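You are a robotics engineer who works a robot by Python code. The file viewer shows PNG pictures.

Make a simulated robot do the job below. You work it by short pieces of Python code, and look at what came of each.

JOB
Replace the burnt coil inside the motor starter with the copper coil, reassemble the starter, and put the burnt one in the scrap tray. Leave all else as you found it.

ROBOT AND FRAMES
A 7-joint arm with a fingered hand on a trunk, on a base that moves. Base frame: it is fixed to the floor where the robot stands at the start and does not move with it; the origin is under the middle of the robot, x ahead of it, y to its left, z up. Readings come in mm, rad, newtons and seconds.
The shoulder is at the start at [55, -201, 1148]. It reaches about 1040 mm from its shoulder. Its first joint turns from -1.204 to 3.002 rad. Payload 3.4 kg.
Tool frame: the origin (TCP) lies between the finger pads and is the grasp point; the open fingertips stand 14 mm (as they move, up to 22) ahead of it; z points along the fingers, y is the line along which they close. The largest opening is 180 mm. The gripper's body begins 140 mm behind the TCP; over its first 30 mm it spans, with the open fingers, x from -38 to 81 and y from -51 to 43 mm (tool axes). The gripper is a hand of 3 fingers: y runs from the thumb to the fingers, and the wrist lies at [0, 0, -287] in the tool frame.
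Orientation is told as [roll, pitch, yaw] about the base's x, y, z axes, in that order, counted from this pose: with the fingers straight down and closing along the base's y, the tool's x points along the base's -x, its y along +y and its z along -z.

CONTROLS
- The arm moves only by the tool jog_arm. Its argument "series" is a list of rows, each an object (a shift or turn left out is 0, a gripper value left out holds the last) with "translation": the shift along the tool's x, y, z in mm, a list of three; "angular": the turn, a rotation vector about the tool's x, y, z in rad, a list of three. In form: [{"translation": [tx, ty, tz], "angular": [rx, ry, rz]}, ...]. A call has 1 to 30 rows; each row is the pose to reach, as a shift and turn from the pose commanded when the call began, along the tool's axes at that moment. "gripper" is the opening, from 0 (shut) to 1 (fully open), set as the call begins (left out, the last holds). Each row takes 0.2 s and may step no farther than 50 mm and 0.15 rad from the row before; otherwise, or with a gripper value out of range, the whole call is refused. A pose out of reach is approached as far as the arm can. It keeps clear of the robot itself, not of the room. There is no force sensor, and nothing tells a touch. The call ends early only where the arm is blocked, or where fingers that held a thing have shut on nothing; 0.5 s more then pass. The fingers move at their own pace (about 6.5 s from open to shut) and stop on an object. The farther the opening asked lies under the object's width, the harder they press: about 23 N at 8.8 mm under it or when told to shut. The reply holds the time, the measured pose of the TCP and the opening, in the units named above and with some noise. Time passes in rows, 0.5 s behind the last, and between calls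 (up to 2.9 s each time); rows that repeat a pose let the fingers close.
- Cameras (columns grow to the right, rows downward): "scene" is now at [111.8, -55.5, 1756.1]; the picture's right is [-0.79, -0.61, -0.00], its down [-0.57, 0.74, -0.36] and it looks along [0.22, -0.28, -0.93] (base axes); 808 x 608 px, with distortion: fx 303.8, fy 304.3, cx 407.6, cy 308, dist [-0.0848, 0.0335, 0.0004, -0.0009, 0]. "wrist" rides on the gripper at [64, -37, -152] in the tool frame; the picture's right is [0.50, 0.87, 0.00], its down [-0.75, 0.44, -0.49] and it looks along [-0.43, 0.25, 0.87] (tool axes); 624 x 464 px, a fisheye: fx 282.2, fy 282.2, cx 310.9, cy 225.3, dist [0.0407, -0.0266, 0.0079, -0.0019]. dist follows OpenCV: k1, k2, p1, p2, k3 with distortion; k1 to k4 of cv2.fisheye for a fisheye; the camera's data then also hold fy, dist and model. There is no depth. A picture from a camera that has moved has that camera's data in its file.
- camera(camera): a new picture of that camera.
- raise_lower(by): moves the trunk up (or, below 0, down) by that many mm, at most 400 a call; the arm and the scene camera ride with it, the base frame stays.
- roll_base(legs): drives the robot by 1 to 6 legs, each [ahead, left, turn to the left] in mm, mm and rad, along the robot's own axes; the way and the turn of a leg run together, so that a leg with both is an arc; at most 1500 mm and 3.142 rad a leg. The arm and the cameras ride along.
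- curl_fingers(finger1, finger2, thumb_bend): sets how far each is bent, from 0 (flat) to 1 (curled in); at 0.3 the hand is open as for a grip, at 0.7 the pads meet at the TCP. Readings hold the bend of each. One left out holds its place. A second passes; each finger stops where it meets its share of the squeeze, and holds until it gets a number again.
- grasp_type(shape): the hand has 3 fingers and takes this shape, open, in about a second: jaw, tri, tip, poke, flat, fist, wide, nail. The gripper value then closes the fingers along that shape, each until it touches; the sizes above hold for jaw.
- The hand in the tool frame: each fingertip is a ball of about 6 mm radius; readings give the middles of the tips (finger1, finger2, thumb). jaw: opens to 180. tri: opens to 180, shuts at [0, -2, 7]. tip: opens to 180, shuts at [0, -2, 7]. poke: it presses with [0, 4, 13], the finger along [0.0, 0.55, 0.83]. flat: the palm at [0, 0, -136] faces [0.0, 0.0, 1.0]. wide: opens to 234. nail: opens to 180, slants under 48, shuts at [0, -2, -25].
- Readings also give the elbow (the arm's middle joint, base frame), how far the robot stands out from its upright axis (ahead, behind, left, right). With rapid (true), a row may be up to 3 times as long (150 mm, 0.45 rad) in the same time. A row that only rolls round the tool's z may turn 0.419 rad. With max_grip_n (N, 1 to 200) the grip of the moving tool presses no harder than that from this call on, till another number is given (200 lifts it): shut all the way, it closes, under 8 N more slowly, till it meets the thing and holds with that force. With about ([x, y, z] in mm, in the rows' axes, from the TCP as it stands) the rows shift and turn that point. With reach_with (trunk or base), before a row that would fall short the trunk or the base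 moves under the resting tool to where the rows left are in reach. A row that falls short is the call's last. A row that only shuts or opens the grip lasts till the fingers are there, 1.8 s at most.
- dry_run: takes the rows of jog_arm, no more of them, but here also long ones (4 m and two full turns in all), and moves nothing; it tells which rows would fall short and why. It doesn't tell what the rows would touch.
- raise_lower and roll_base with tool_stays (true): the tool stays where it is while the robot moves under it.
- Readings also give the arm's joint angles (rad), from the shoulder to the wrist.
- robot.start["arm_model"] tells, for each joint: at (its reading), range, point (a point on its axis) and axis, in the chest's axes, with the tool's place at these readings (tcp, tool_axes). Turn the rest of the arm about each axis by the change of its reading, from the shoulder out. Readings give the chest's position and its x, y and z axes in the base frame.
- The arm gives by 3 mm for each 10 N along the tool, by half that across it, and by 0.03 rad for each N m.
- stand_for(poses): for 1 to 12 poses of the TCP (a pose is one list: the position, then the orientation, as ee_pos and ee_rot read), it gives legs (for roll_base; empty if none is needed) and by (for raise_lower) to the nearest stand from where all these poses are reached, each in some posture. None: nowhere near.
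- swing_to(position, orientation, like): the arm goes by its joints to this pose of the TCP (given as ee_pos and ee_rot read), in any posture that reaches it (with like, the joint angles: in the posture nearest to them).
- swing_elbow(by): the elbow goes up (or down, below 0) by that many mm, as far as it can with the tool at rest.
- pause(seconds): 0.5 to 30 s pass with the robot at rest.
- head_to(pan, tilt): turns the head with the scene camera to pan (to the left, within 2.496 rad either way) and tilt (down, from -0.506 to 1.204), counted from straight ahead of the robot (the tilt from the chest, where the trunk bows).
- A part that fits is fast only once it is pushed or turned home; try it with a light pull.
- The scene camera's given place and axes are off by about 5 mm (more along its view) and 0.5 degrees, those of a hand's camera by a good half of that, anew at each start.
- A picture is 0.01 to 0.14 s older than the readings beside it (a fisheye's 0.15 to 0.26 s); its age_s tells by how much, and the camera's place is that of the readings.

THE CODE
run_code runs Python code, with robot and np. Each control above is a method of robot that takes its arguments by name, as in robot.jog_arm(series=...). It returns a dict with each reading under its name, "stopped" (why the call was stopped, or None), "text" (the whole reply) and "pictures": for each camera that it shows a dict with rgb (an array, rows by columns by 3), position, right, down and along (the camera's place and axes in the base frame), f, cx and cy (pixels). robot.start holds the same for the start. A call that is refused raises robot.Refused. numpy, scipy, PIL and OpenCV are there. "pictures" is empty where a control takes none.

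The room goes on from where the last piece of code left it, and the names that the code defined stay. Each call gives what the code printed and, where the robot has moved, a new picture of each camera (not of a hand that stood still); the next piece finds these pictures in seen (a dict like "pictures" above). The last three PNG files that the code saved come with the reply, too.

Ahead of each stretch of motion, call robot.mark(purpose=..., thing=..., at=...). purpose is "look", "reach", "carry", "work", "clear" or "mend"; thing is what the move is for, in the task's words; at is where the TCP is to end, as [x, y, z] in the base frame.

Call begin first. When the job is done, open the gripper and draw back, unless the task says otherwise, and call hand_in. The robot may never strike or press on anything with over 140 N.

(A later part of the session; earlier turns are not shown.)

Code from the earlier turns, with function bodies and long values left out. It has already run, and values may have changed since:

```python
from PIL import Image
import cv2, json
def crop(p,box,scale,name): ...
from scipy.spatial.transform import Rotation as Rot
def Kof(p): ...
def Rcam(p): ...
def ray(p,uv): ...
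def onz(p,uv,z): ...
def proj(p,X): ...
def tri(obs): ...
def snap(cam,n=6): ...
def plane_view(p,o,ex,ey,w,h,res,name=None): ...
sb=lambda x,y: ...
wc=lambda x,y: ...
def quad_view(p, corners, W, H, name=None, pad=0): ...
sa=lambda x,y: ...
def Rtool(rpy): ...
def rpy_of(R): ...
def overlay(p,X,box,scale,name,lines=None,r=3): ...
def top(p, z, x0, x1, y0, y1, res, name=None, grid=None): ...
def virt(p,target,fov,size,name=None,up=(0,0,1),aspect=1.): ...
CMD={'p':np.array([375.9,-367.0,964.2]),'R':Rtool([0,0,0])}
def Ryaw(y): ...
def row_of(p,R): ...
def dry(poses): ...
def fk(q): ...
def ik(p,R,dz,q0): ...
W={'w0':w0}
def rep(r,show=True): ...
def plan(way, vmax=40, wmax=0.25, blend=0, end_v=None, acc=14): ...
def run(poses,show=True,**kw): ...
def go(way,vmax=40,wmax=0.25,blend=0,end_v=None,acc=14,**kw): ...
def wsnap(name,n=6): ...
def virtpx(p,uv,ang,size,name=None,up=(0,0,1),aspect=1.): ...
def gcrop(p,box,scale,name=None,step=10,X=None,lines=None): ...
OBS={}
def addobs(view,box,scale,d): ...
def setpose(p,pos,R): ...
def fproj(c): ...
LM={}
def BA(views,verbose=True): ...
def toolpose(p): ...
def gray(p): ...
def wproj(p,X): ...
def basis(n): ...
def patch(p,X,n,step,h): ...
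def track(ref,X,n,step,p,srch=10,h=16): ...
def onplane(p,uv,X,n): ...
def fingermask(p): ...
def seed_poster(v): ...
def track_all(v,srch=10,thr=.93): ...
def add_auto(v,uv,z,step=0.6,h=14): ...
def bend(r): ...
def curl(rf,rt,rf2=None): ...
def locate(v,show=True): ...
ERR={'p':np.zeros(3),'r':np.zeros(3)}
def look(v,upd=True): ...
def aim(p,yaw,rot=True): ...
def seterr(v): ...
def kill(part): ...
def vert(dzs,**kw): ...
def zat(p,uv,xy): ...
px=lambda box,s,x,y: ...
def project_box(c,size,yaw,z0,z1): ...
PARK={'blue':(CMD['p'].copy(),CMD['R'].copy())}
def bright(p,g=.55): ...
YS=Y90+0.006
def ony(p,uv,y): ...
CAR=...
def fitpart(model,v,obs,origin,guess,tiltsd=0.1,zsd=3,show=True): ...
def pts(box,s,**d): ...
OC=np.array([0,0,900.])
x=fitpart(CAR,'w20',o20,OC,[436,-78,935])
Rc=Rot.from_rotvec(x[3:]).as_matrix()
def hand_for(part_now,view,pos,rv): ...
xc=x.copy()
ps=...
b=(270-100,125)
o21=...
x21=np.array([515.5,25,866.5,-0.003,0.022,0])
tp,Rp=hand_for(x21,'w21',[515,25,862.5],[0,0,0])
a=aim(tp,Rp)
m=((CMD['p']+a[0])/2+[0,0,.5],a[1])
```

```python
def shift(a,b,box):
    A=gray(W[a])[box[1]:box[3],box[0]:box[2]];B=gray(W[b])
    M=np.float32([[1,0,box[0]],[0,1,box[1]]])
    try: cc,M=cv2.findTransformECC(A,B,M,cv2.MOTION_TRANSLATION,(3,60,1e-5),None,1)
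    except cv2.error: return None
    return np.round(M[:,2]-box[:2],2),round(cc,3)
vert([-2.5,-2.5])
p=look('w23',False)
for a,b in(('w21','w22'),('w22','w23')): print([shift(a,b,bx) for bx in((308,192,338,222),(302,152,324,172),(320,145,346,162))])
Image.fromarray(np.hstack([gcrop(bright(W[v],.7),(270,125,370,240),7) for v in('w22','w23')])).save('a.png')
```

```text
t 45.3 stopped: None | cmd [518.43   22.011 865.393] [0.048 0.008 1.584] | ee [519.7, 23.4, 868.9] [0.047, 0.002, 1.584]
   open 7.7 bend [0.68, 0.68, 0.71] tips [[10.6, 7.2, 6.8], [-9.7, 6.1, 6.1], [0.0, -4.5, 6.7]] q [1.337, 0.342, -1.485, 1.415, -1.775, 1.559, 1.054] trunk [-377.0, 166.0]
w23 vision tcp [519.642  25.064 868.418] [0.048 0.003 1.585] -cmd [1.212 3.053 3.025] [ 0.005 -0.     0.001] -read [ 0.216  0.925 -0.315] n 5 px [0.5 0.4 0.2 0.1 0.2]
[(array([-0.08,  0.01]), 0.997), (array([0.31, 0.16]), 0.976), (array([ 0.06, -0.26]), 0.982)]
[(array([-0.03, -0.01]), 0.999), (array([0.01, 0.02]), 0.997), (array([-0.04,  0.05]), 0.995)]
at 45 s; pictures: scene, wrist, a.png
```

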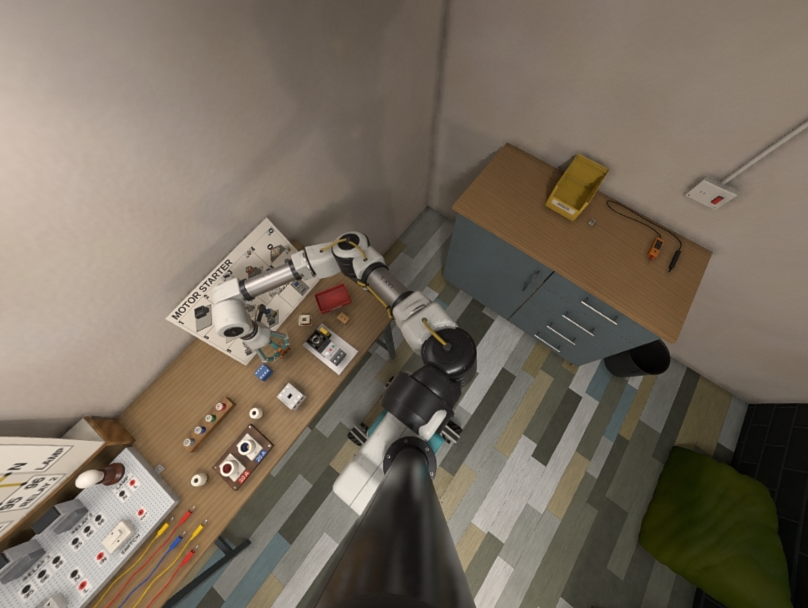

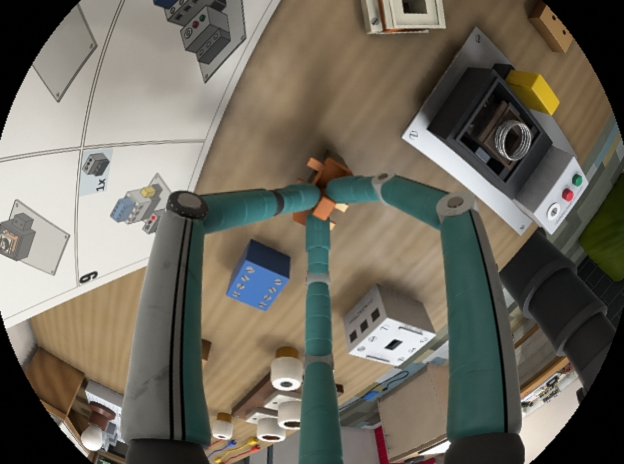

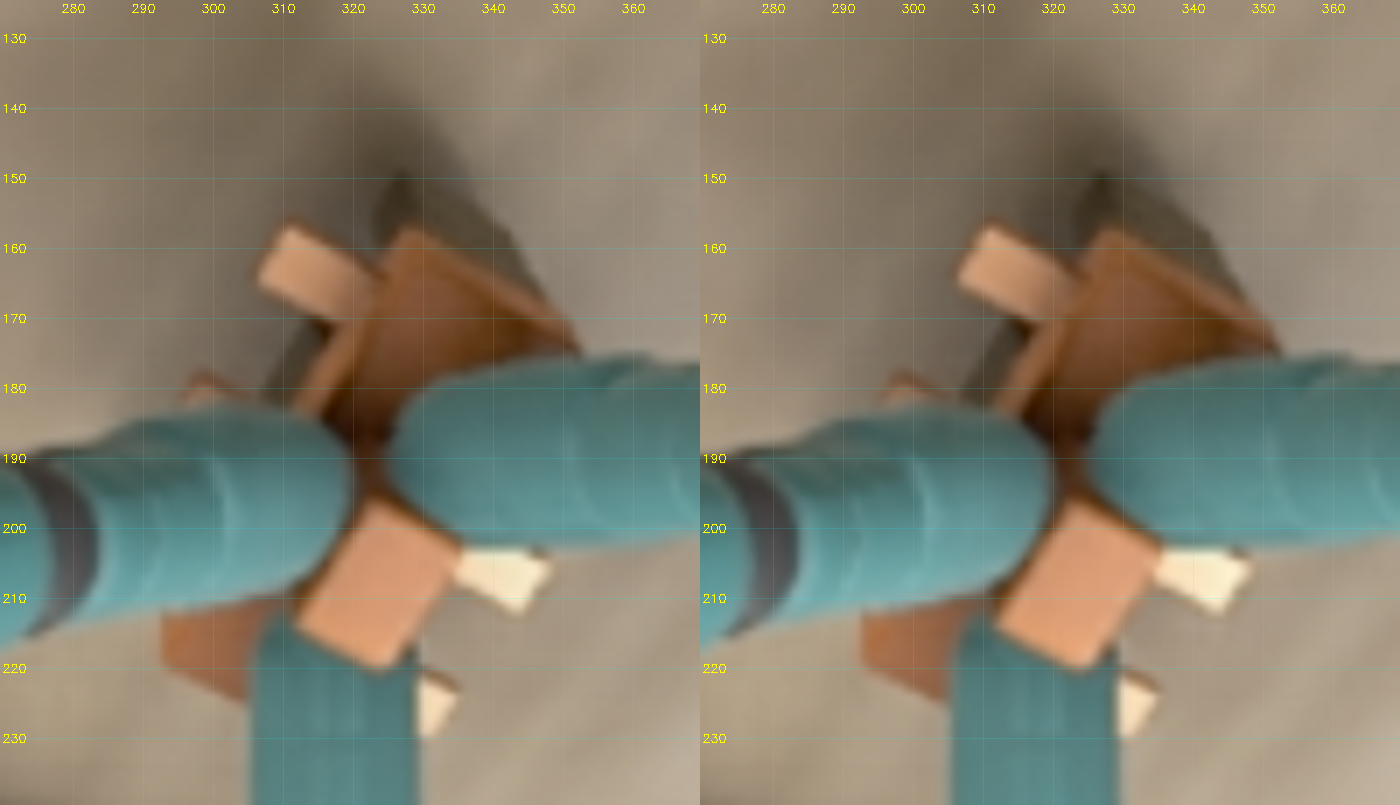

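```python
vert([-3,-4.5,-4.5])
p=look('w24',False)
for a,b in(('w23','w24'),): print([shift(a,b,bx) for bx in((308,192,338,222),(302,152,324,172),(320,145,346,162))])
Image.fromarray(np.hstack([gcrop(bright(W[v],.7),(270,125,370,240),7) for v in('w23','w24')])).save('a.png')
```

```text
t 46.0 stopped: None | cmd [518.43   22.011 860.893] [0.048 0.008 1.584] | ee [519.6, 23.6, 868.4] [0.045, 0.002, 1.582]
   open 8.6 bend [0.68, 0.68, 0.71] tips [[9.7, 6.9, 6.5], [-10.2, 5.7, 6.0], [0.0, -4.5, 6.7]] q [1.335, 0.34, -1.485, 1.412, -1.777, 1.557, 1.052] trunk [-377.0, 166.0]
w24 vision tcp [519.543  25.125 867.268] [0.046 0.003 1.585] -cmd [1.113 3.114 6.375] [ 0.005 -0.001  0.001] -read [ 0.214  0.787 -0.984] n 5 px [0.5 0.3 0.3 0.1 0.2]
[(array([0.09, 0.09]), 0.998), (array([ 0.21, -0.09]), 0.996), (array([ 0.26, -0.07]), 0.995)]
at 46 s; pictures: scene, wrist, a.png
```

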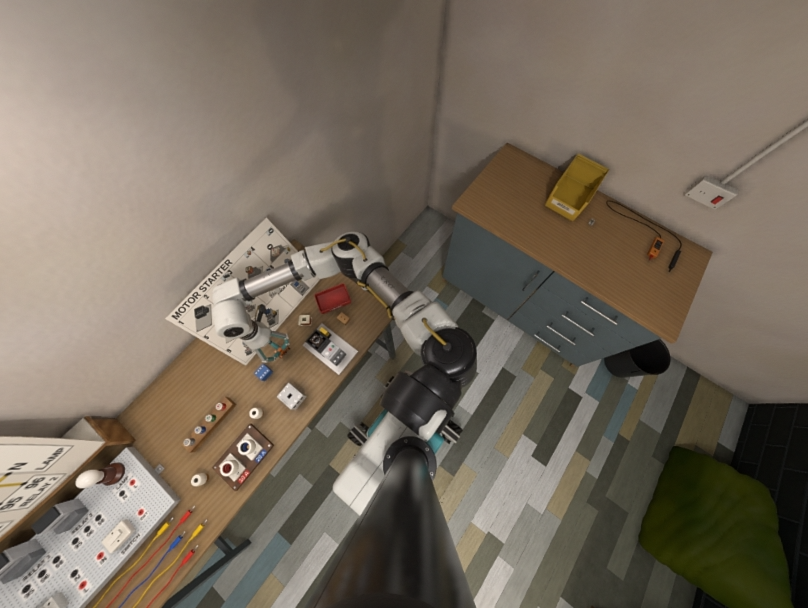

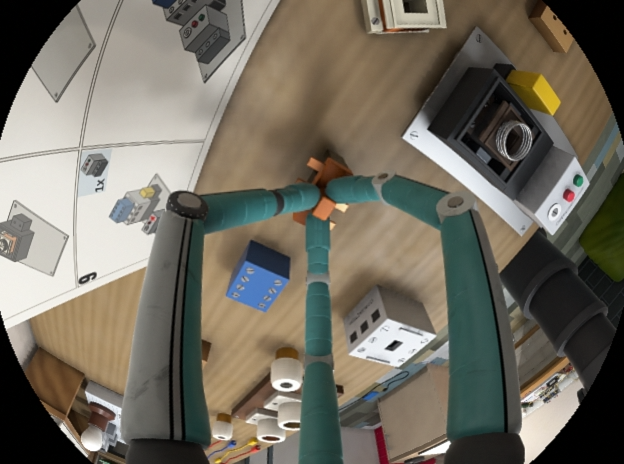

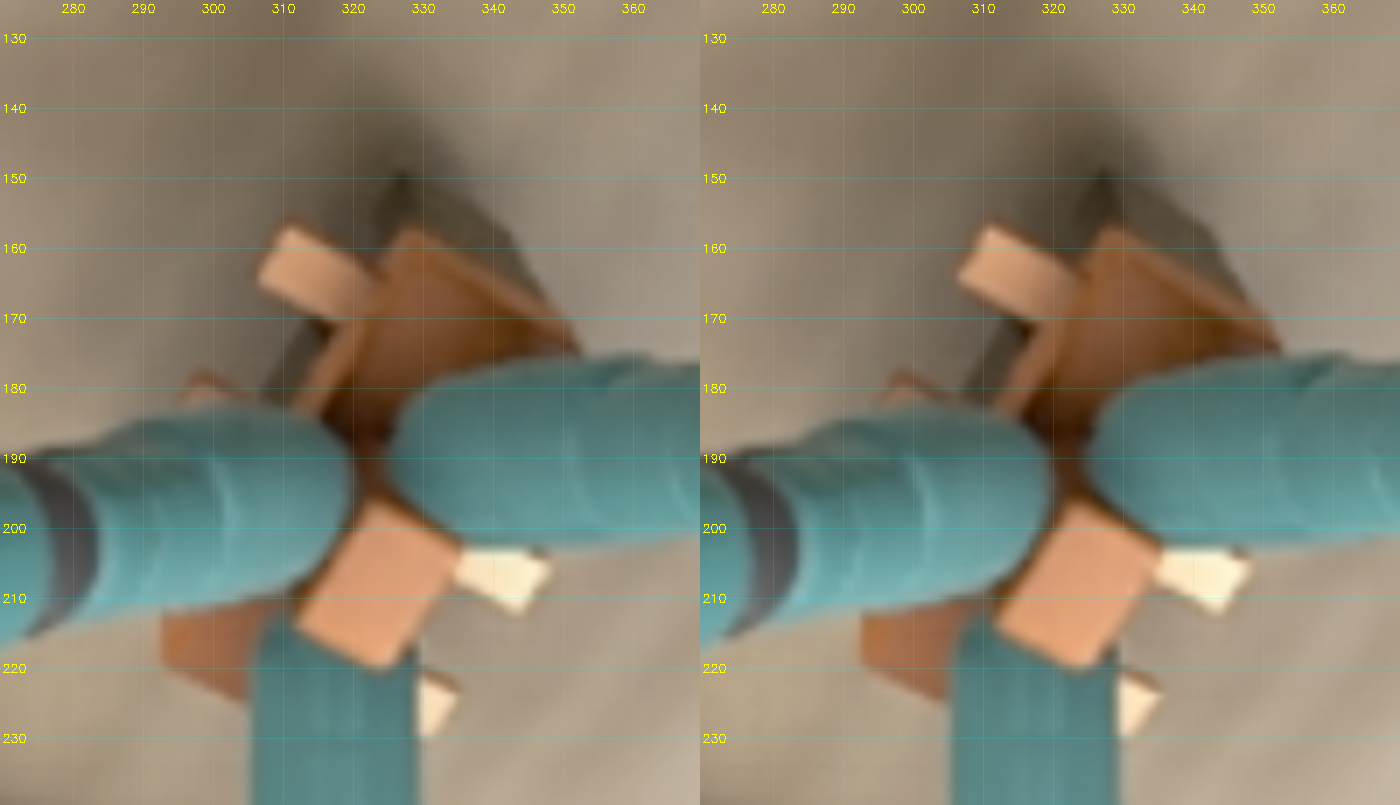

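```python
robot.mark(purpose='clear',thing='contact carrier of the motor starter',at=[519,25,905])
vert([3.3])
vert([3.3*0],gripper=0.22)
PARK['carrier']=(CMD['p'].copy(),CMD['R'].copy())
p=look('w25',False)
gcrop(bright(p,.7),(270,125,370,240),10,'a.png');
gcrop(bright(W['w21'],.55),(440,70,550,190),9,'b.png');
gcrop(bright(W['w20'],.55),(262,105,372,195),10,'c.png');
```

```text
t 46.4 stopped: None | cmd [518.43   22.011 864.193] [0.048 0.008 1.584] | ee [519.6, 23.8, 868.5] [0.046, 0.004, 1.583]
   open 8.6 bend [0.68, 0.68, 0.71] tips [[9.5, 6.7, 7.0], [-10.2, 5.7, 6.0], [0.0, -4.5, 6.7]] q [1.335, 0.339, -1.485, 1.41, -1.777, 1.557, 1.052] trunk [-377.0, 166.0]
t 48.5 stopped: None | cmd [518.43   22.011 864.193] [0.048 0.008 1.584] | ee [519.2, 24.8, 866.7] [0.046, 0.004, 1.583]
   open 40.1 bend [0.61, 0.61, 0.61] tips [[23.0, 12.9, 7.0], [-22.6, 13.3, 6.7], [0.1, -25.1, 7.7]] q [1.333, 0.34, -1.487, 1.414, -1.777, 1.555, 1.054] trunk [-377.0, 166.0]
w25 vision tcp [518.867  25.54  865.394] [0.047 0.003 1.585] -cmd [0.437 3.528 1.201] [ 0.005 -0.001  0.001] -read [ 0.475  0.55  -1.499] n 4 px [0.5 0.3 0.3 0.3]
at 49 s; pictures: scene, wrist, a.png, b.png, c.png
```

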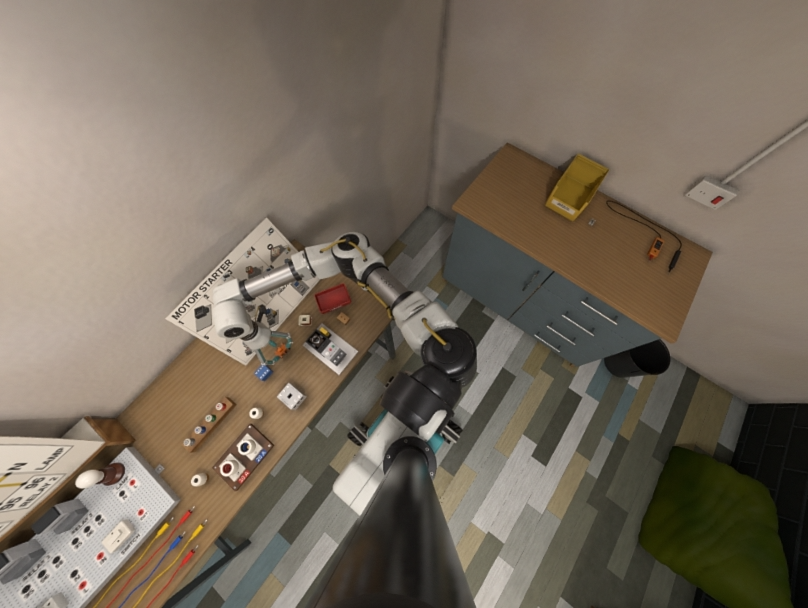

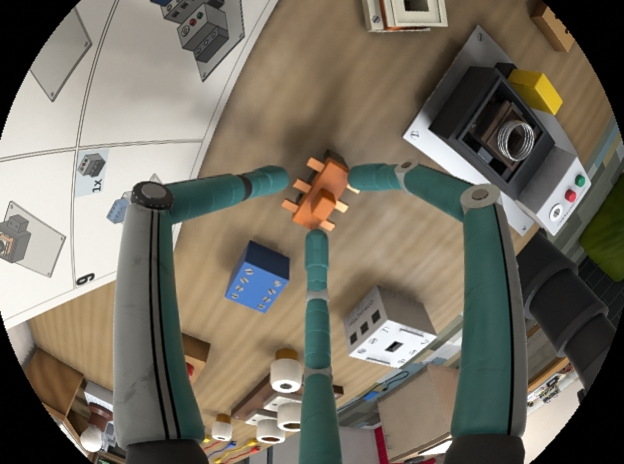

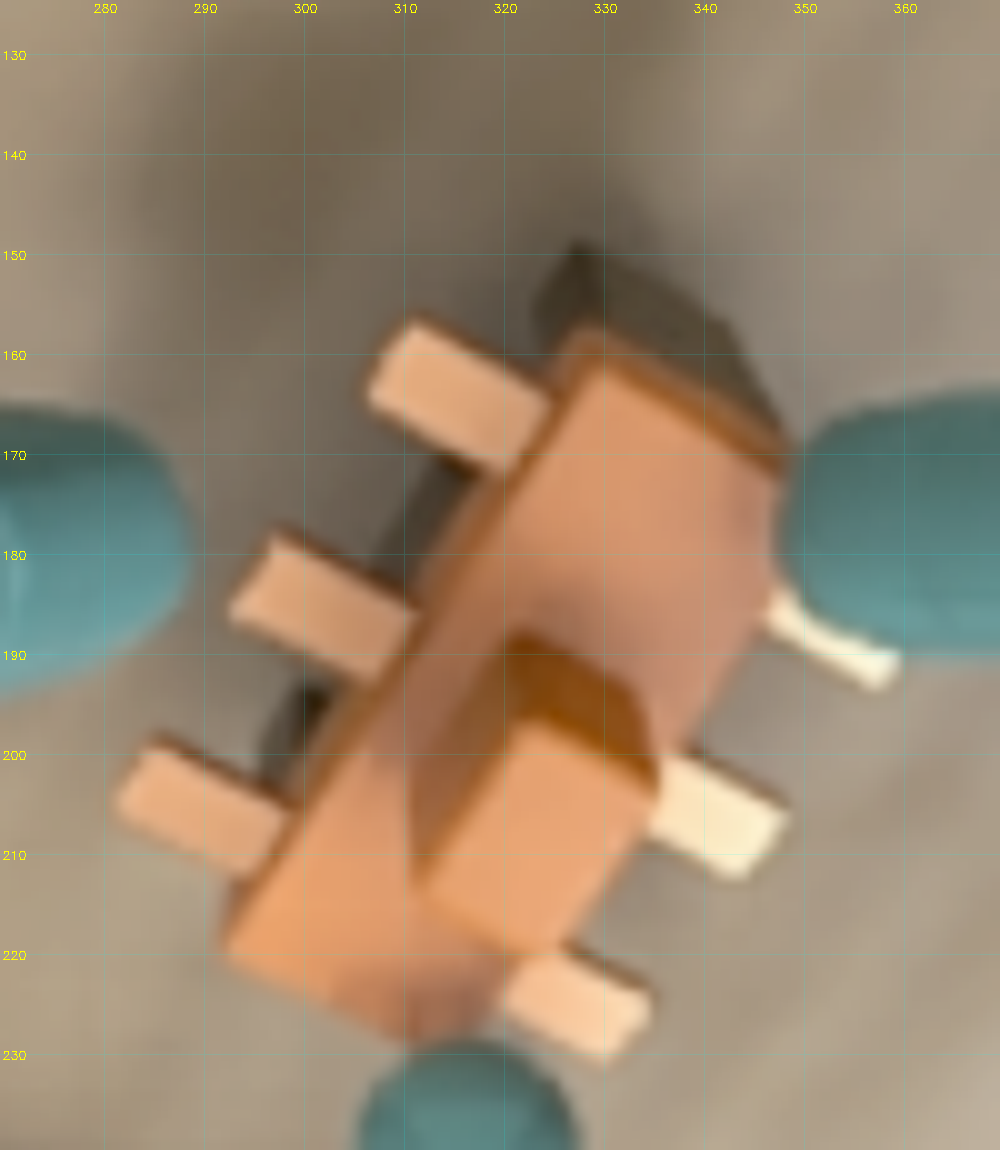

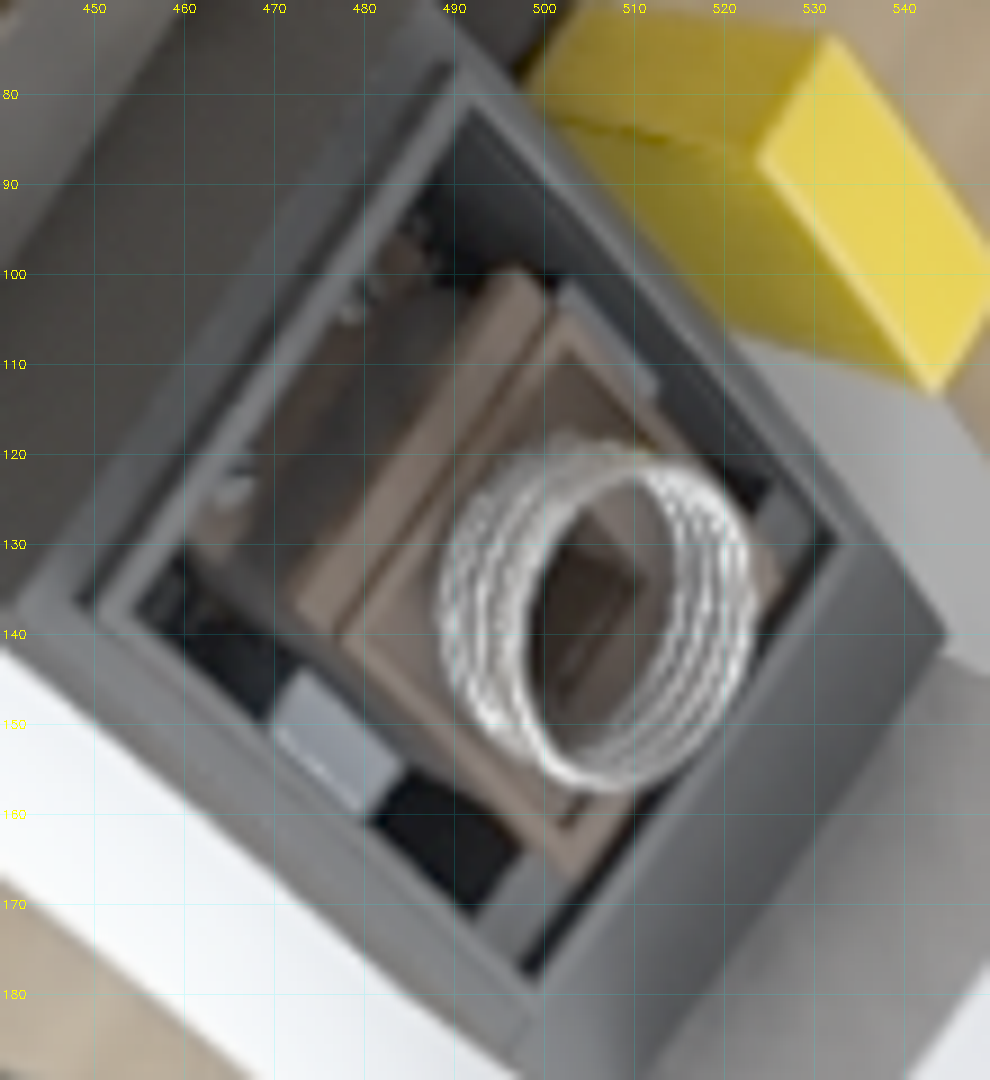

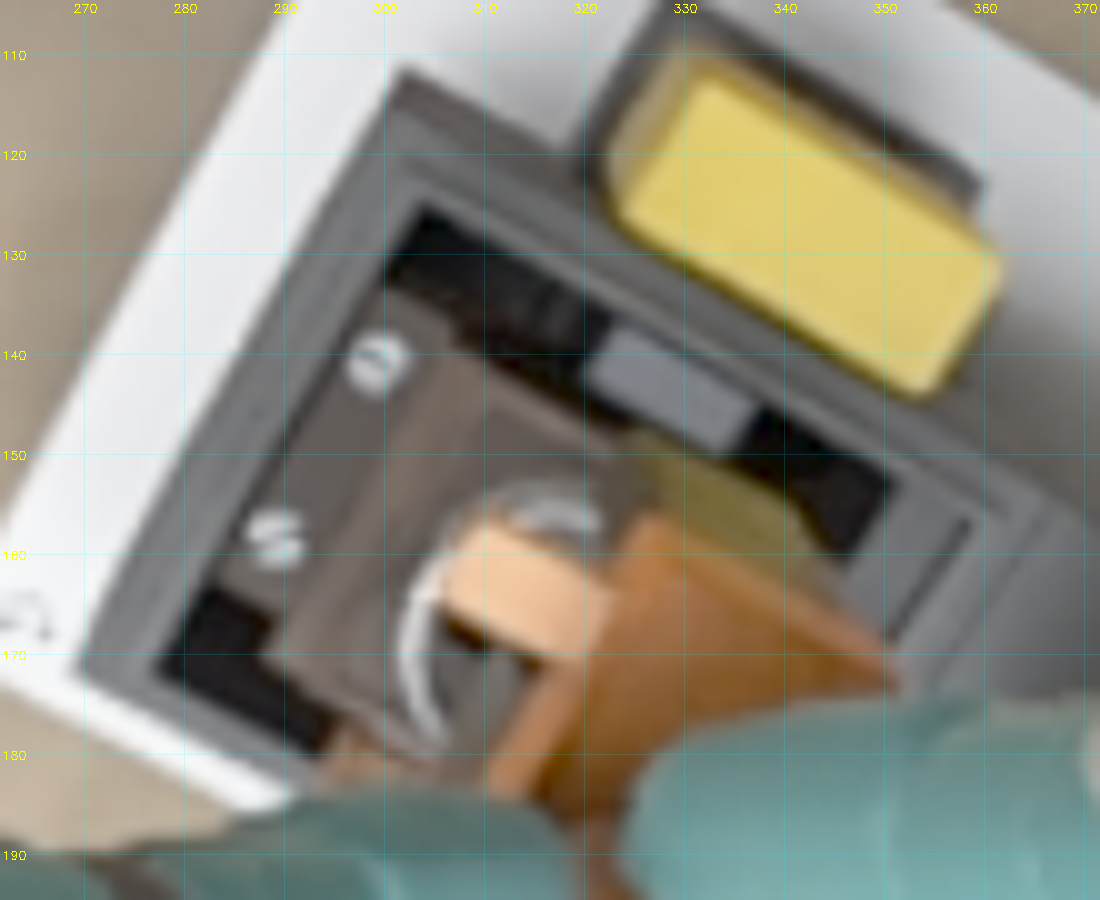

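```python
ERR['p']=np.array([-0.2,2.8,2.0]); ERR['r']=np.array([.007,-.001,0.001])
robot.mark(purpose='reach',thing='burnt coil',at=[422,-78,905])
ps=plan([(CMD['p']+[1,0,55],CMD['R']),aim([422,-78,925],YS),aim([422,-78,905],YS)],blend=25,vmax=35,acc=12)
run(ps+ps[-1:],gripper=0.33)
p=look('w26')
gcrop(bright(p,.55),(245,105,365,225),9,'a.png');
top(bright(p,.55),865,380,480,-130,-35,10,'b.png',10);
```

```text
t 50.8 stopped: None | cmd [422.2 -80.8 903. ] [0.001 0.007 1.576] | ee [422.7, -78.1, 904.7] [0.004, 0.003, 1.575]
   open 59.3 bend [0.57, 0.57, 0.57] tips [[31.8, 18.3, 7.3], [-30.8, 18.3, 7.7], [-0.1, -36.0, 7.4]] q [1.339, 0.686, -1.459, 1.932, -1.775, 1.599, 1.229] trunk [-377.0, 166.0]
w26 vision tcp [421.622 -78.001 904.775] [0.002 0.002 1.577] -cmd [-0.578  2.799  1.775] [0.005 0.001 0.001] -read [-0.622 -0.167  0.361] n 12 px [0.  0.1 0.1 0.1 0.  0.  0.1 0.  0.  0.1 0.3 0.3]
at 51 s; pictures: scene, wrist, a.png, b.png
```

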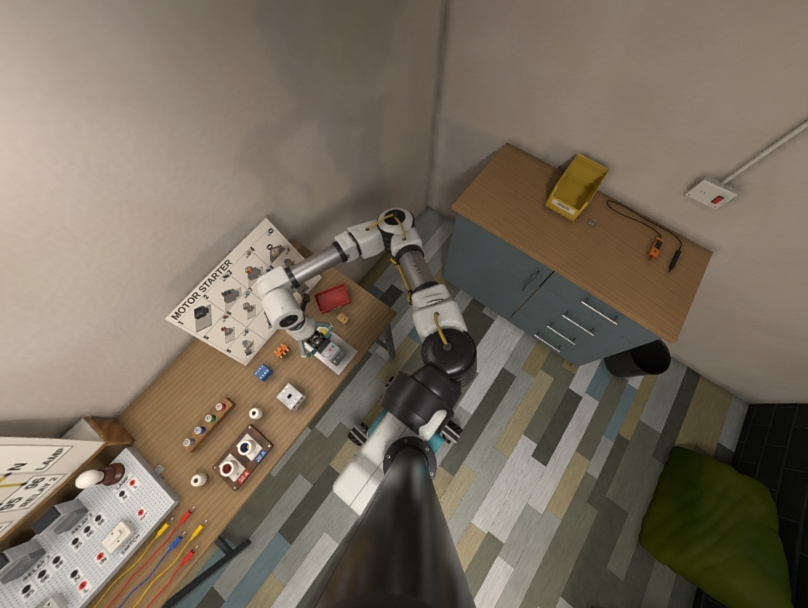

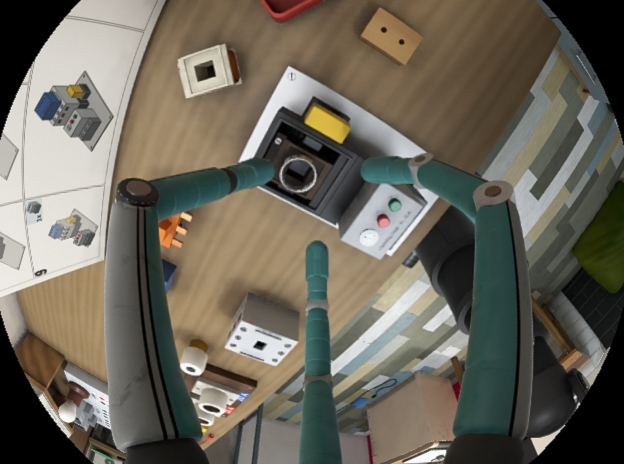

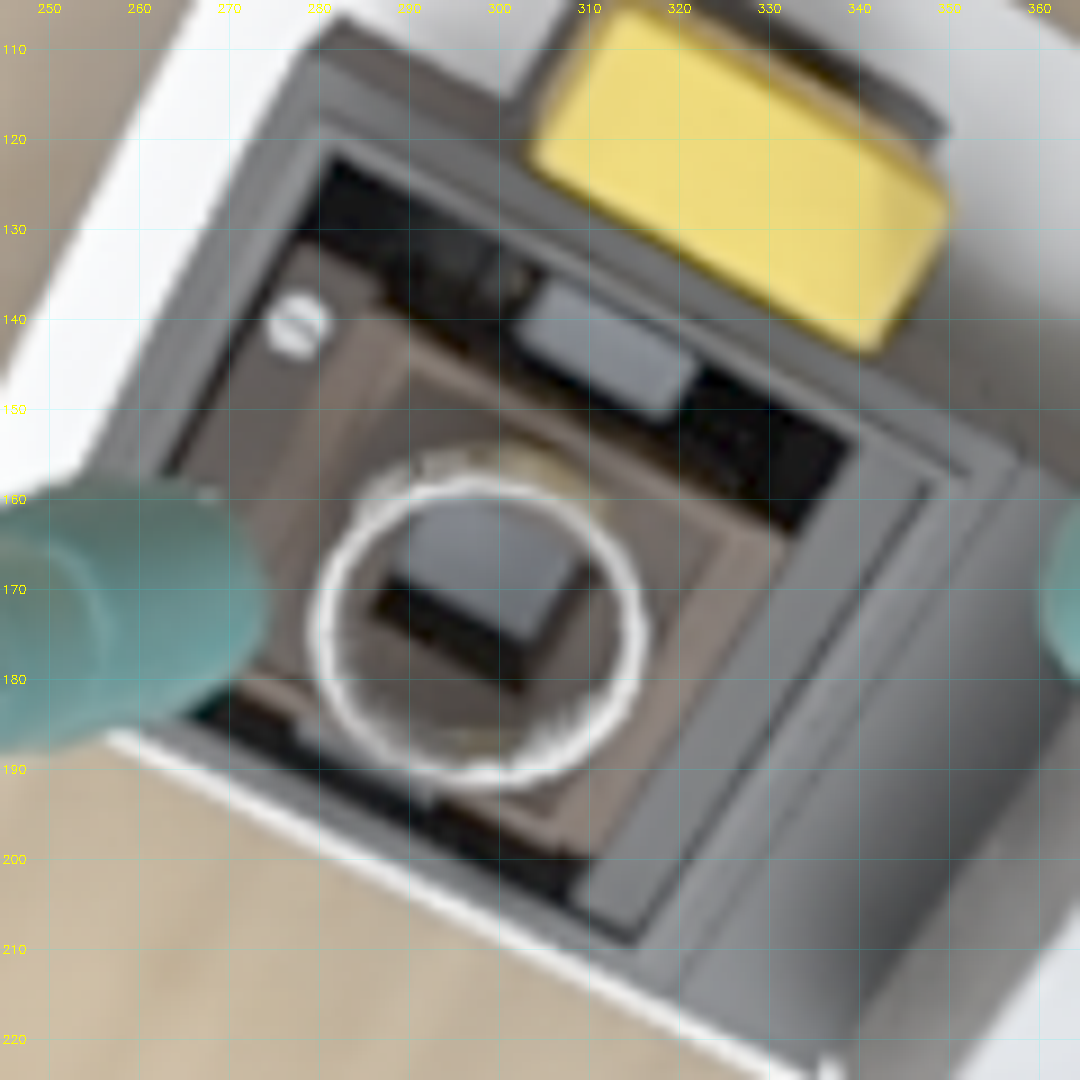

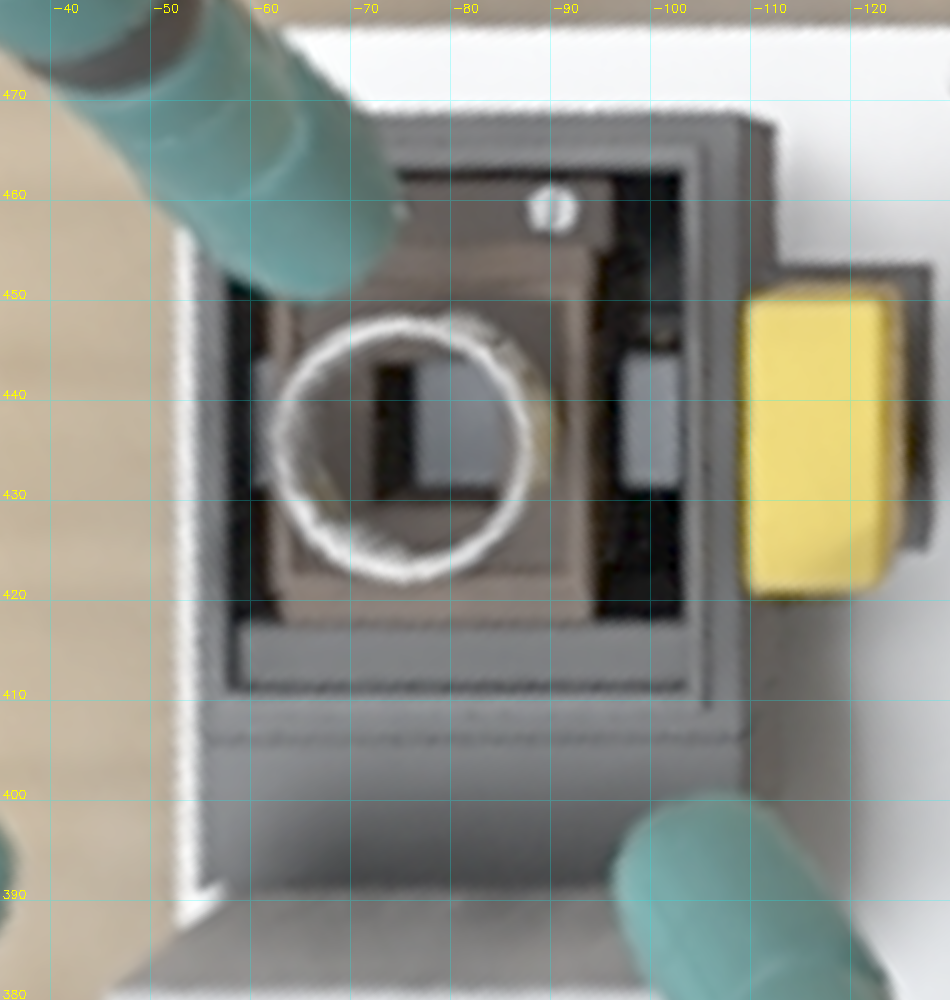

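```python
addobs('w21',(390,20),5,dict(plBR=(403,37),plBL=(37,578),plFL=(627,1058),relBL=(684,945),relBR=(880,667),relFL=(775,1049),relFR=(957,798),hole2=(835,62),wbFL=(841,163)))
addobs('w21',(440,70),9,dict(inBR=(473,105),inBL=(131,613),inFL=(533,978),inFR=(841,541),tsL=(232,487),tsR=(350,308),coBR=(519,266),coBL=(297,607),coiBR=(571,346),coiFL=(568,832),eLFo=(362,815),eRBo=(571,281),eRFo=(662,384)))
addobs('w26',(245,105),9,dict(inBR=(336,152),inFR=(937,482),inFL=(634,948),coBR=(371,309),coiBR=(413,371),coiFL=(547,822),tsR=(298,325),eRBo=(549,277),eRFo=(702,361)))
addobs('w20',(262,105),10,dict(inBR=(425,201),inBL=(154,668),inFR=(974,519),tsR=(379,363),tsL=(276,539),coBL=(262,655),coBR=(440,345),eRBo=(617,320),eRFo=(757,403)))
VIEWS=['w0','w1','w2','w3','w4','w5','w6','w10','w11','w12','w13','w14','w17','w18','w20','w21','w26']
BA(VIEWS,False)
for k in OBS:
    if k[0]!='_' and 'w21' in OBS[k] and k in LM: print(k,LM[k],{v:np.round(np.linalg.norm(proj(W[v],LM[k])[0]-uv),1).item() for v,uv in OBS[k].items() if v in('w20','w21','w26')})
def circle(c,r,z): a=np.linspace(0,2*np.pi,50); return np.c_[c[0]+r*np.cos(a),c[1]+r*np.sin(a),np.full(50,z)]
zs=[tri([(W['w21'],px((440,70),9,636,622)),(W['w26'],px((245,105),9,479,630))])]; print('spring top centre',zs)
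Image.fromarray(np.vstack([np.hstack([top(bright(W[v],.55),z,405,470,-110,-45,7,grid=10) for z in(861,864,874)]) for v in('w21','w26')])).save('a.png')
```

```text
mount [-5.633 -0.226  2.376] [0.007 0.005 0.004] tip [ 1.602 -0.888] sd [0.381 0.26  1.135 0.213 0.229 0.3   0.324 0.932] cost 219.21455463351307
hole2 [ 418.869 -199.243  834.947] {'w21': 0.0}
plBR [ 481.628 -138.124  822.605] {'w21': 0.2}
plFL [305.286 -34.09  822.038] {'w21': 0.2}
relBR [ 386.672 -105.402  879.222] {'w21': 0.1}
relFR [ 349.561 -105.543  879.662] {'w21': 0.3}
relFL [348.908 -52.1   879.133] {'w21': 0.0}
relBL [386.14  -52.044 878.961] {'w21': 0.3}
wbFL [ 406.973 -185.643  834.895] {'w21': 0.2}
tsR [459.042 -87.251 852.424] {'w21': 2.9, 'w26': 0.2, 'w20': 0.2}
tsL [458.842 -69.045 852.207] {'w21': 1.5, 'w20': 0.3}
plBL [481.214 -33.524 821.533] {'w21': 0.2}
inBR [ 463.308 -102.067  858.551] {'w21': 0.2, 'w26': 0.4, 'w20': 0.3}
inBL [463.346 -54.742 858.673] {'w21': 0.2, 'w20': 0.6}
inFL [409.327 -55.267 858.436] {'w21': 0.2, 'w26': 0.2}
inFR [ 409.296 -102.672  858.482] {'w21': 0.3, 'w26': 0.3, 'w20': 0.2}
coBR [456.261 -93.475 864.296] {'w21': 0.2, 'w26': 2.0, 'w20': 0.3}
coBL [455.832 -62.535 864.391] {'w21': 0.2, 'w20': 0.4}
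coiBR [449.982 -91.608 866.244] {'w21': 0.0, 'w26': 0.0}
coiFL [423.055 -64.604 866.08 ] {'w21': 0.2, 'w26': 0.2}
eRBo [ 443.61  -100.574  853.169] {'w21': 0.2, 'w26': 0.1, 'w20': 0.1}
eRFo [ 429.65  -100.737  852.596] {'w21': 0.3, 'w26': 0.1, 'w20': 0.2}
spring top centre [(array([436.525, -78.306, 873.498]), [0.01, 0.01])]
at 51 s; pictures: a.png
```

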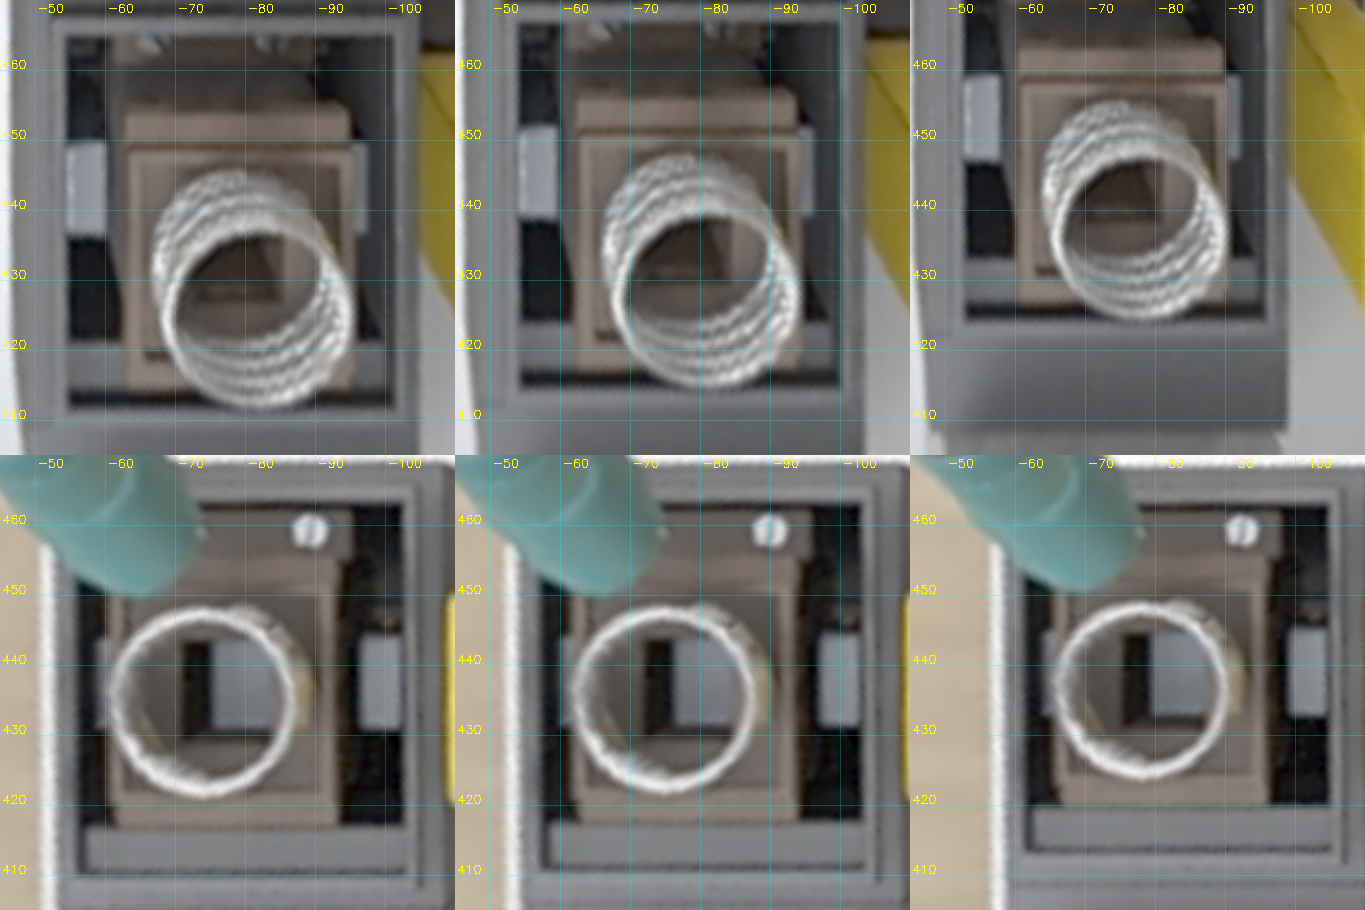

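```python
seterr('w26')
robot.mark(purpose='reach',thing='burnt coil',at=[418.3,-78.3,871.5])
curl(22,47)
ps=plan([aim([418.3,-78.3,888],YS),aim([418.3,-78.3,871.2],YS)],vmax=12,end_v=4,acc=8,blend=5)
run(ps+ps[-1:])
p=look('w27',False)
gcrop(bright(p,.55),(230,110,380,250),7,'a.png');
```

```text
ERR {'p': array([-0.481,  2.82 ,  1.737]), 'r': array([0.005, 0.001, 0.001])}
t 51.7 stopped: None | cmd [422.2 -80.8 903. ] [0.001 0.007 1.576] | ee [422.9, -78.0, 904.6] [0.004, 0.005, 1.575]
   open 50.0 bend [0.62, 0.62, 0.51] tips [[22.1, 11.7, 7.2], [-20.4, 11.8, 7.2], [-0.2, -49.4, 6.5]] q [1.339, 0.686, -1.459, 1.932, -1.775, 1.599, 1.229] trunk [-377.0, 166.0]
t 53.5 stopped: None | cmd [418.781 -81.12  869.463] [-0.001  0.005  1.575] | ee [419.7, -78.6, 874.8] [0.004, 0.003, 1.575]
   open 50.1 bend [0.62, 0.62, 0.51] tips [[20.5, 12.1, 6.4], [-20.4, 11.8, 7.2], [-0.2, -49.4, 6.5]] q [1.293, 0.684, -1.482, 1.92, -1.826, 1.56, 1.222] trunk [-377.0, 166.0]
w27 vision tcp [419.279 -78.171 873.27 ] [0.005 0.003 1.579] -cmd [0.498 2.949 3.808] [0.002 0.006 0.003] -read [-0.534 -0.004 -1.85 ] n 8 px [0.  0.1 0.1 0.1 0.2 0.1 0.1 0.6]
at 54 s; pictures: scene, wrist, a.png
```

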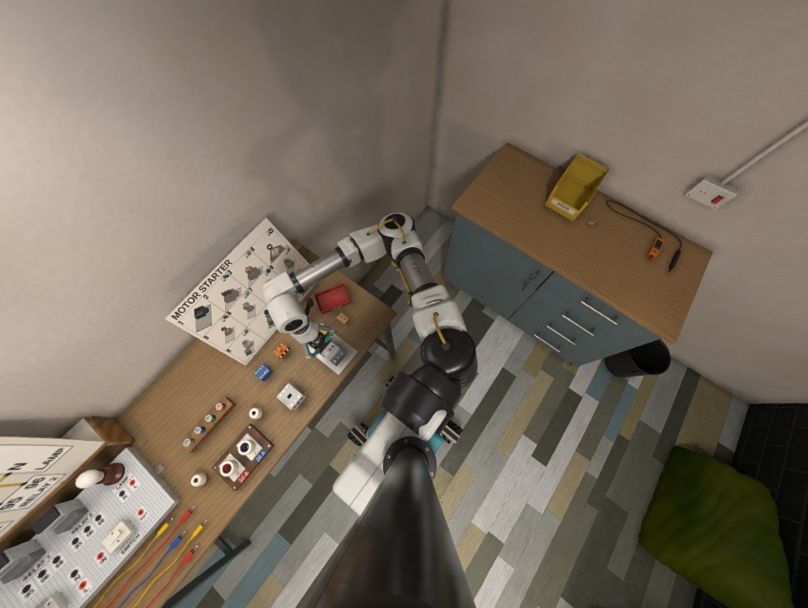

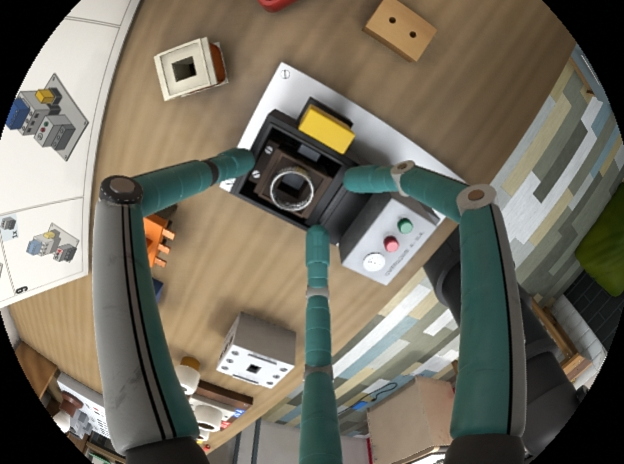

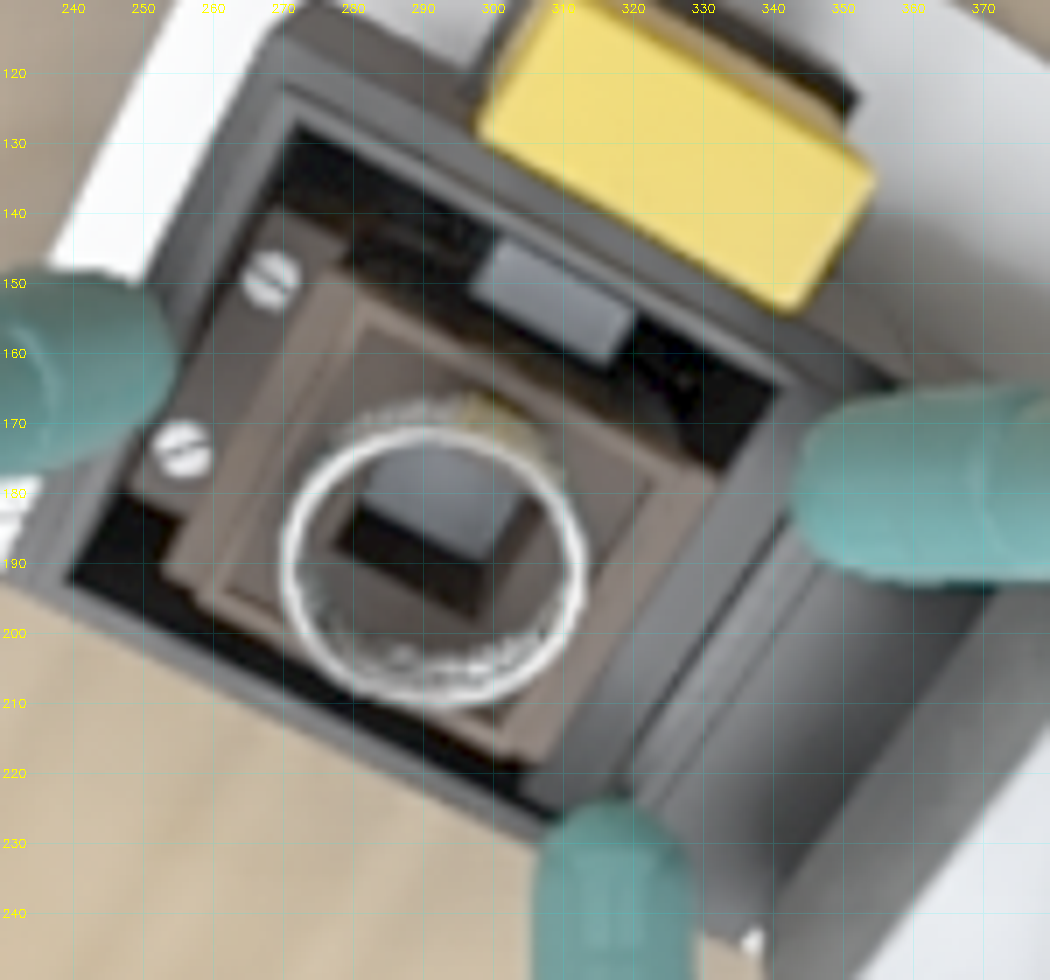

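```python
curl(9.5,35)
p=look('w28',False)
gcrop(bright(p,.55),(230,110,380,250),7,'a.png');
```

```text
t 54.9 stopped: None | cmd [418.781 -81.12  869.463] [-0.001  0.005  1.575] | ee [419.9, -77.2, 875.7] [0.004, 0.001, 1.575]
   open 35.5 bend [0.64, 0.64, 0.56] tips [[15.5, 10.3, 9.2], [-17.8, 10.2, 9.3], [0.2, -38.2, 7.1]] q [1.293, 0.686, -1.48, 1.92, -1.822, 1.559, 1.22] trunk [-377.0, 166.0]
w28 vision tcp [419.972 -77.725 875.085] [0.002 0.001 1.579] -cmd [1.191 3.395 5.622] [0.004 0.003 0.003] -read [-0.515 -0.609 -0.868] n 9 px [0.  0.1 0.1 0.  0.1 0.  0.6 0.2 0.4]
at 55 s; pictures: scene, wrist, a.png
```

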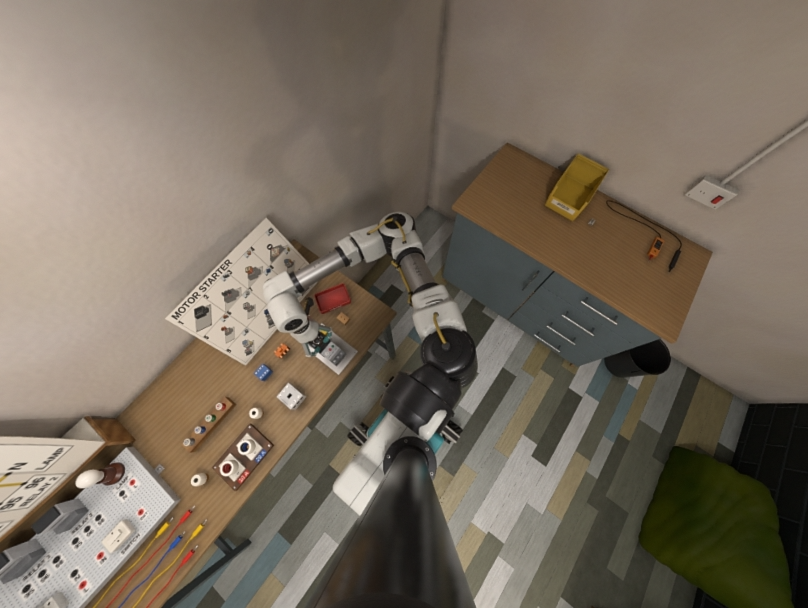

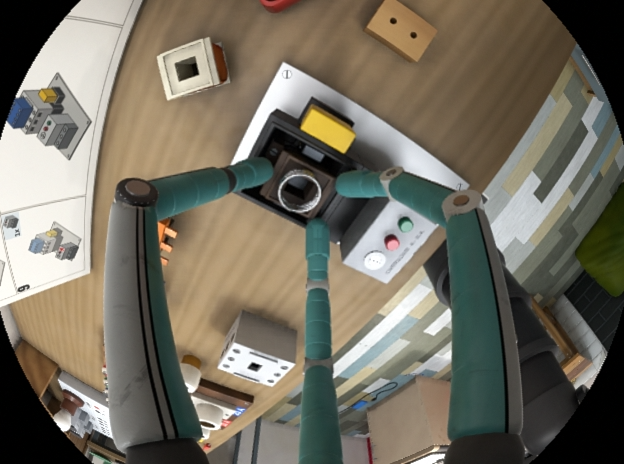

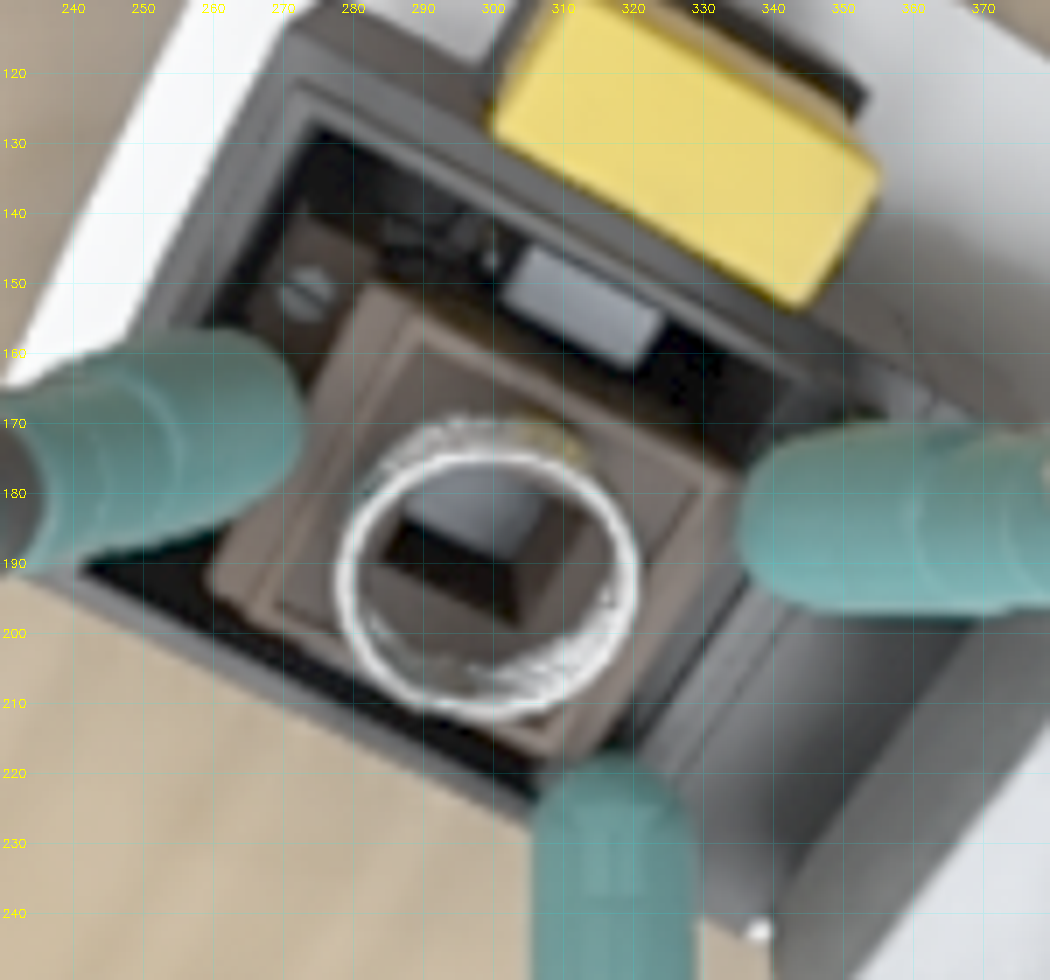

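```python
robot.mark(purpose='mend',thing='burnt coil',at=[418.6,-78.3,874])
curl(19,46)
p0=CMD['p'].copy()
run([(p0+[0.3,0,3.0],CMD['R'])]*2)
p=look('w29',False)
Image.fromarray(np.hstack([top(bright(W[v],.55),860,400,475,-112,-45,7,grid=10) for v in('w27','w28','w29')])).save('a.png')
```

```text
t 56.4 stopped: None | cmd [418.781 -81.12  869.463] [-0.001  0.005  1.575] | ee [419.1, -79.8, 873.7] [0.006, 0.003, 1.575]
   open 43.8 bend [0.66, 0.66, 0.52] tips [[11.8, 9.9, 7.2], [-13.7, 9.4, 7.1], [-0.1, -46.6, 7.3]] q [1.292, 0.686, -1.482, 1.92, -1.826, 1.559, 1.22] trunk [-377.0, 166.0]
t 57.4 stopped: None | cmd [419.081 -81.12  872.463] [-0.001  0.005  1.575] | ee [420.0, -77.5, 874.7] [0.004, 0.005, 1.575]
   open 46.0 bend [0.65, 0.61, 0.52] tips [[11.5, 13.2, 8.2], [-22.0, 11.5, 9.3], [-0.1, -46.6, 7.3]] q [1.293, 0.682, -1.482, 1.922, -1.824, 1.56, 1.225] trunk [-377.0, 166.0]
w29 vision tcp [419.486 -78.098 874.335] [0.003 0.004 1.578] -cmd [0.405 3.021 1.873] [0.001 0.004 0.002] -read [ 0.164 -0.484 -0.597] n 9 px [0.  0.1 0.  0.1 0.2 0.1 0.1 0.2 0.3]
at 57 s; pictures: scene, wrist, a.png
```

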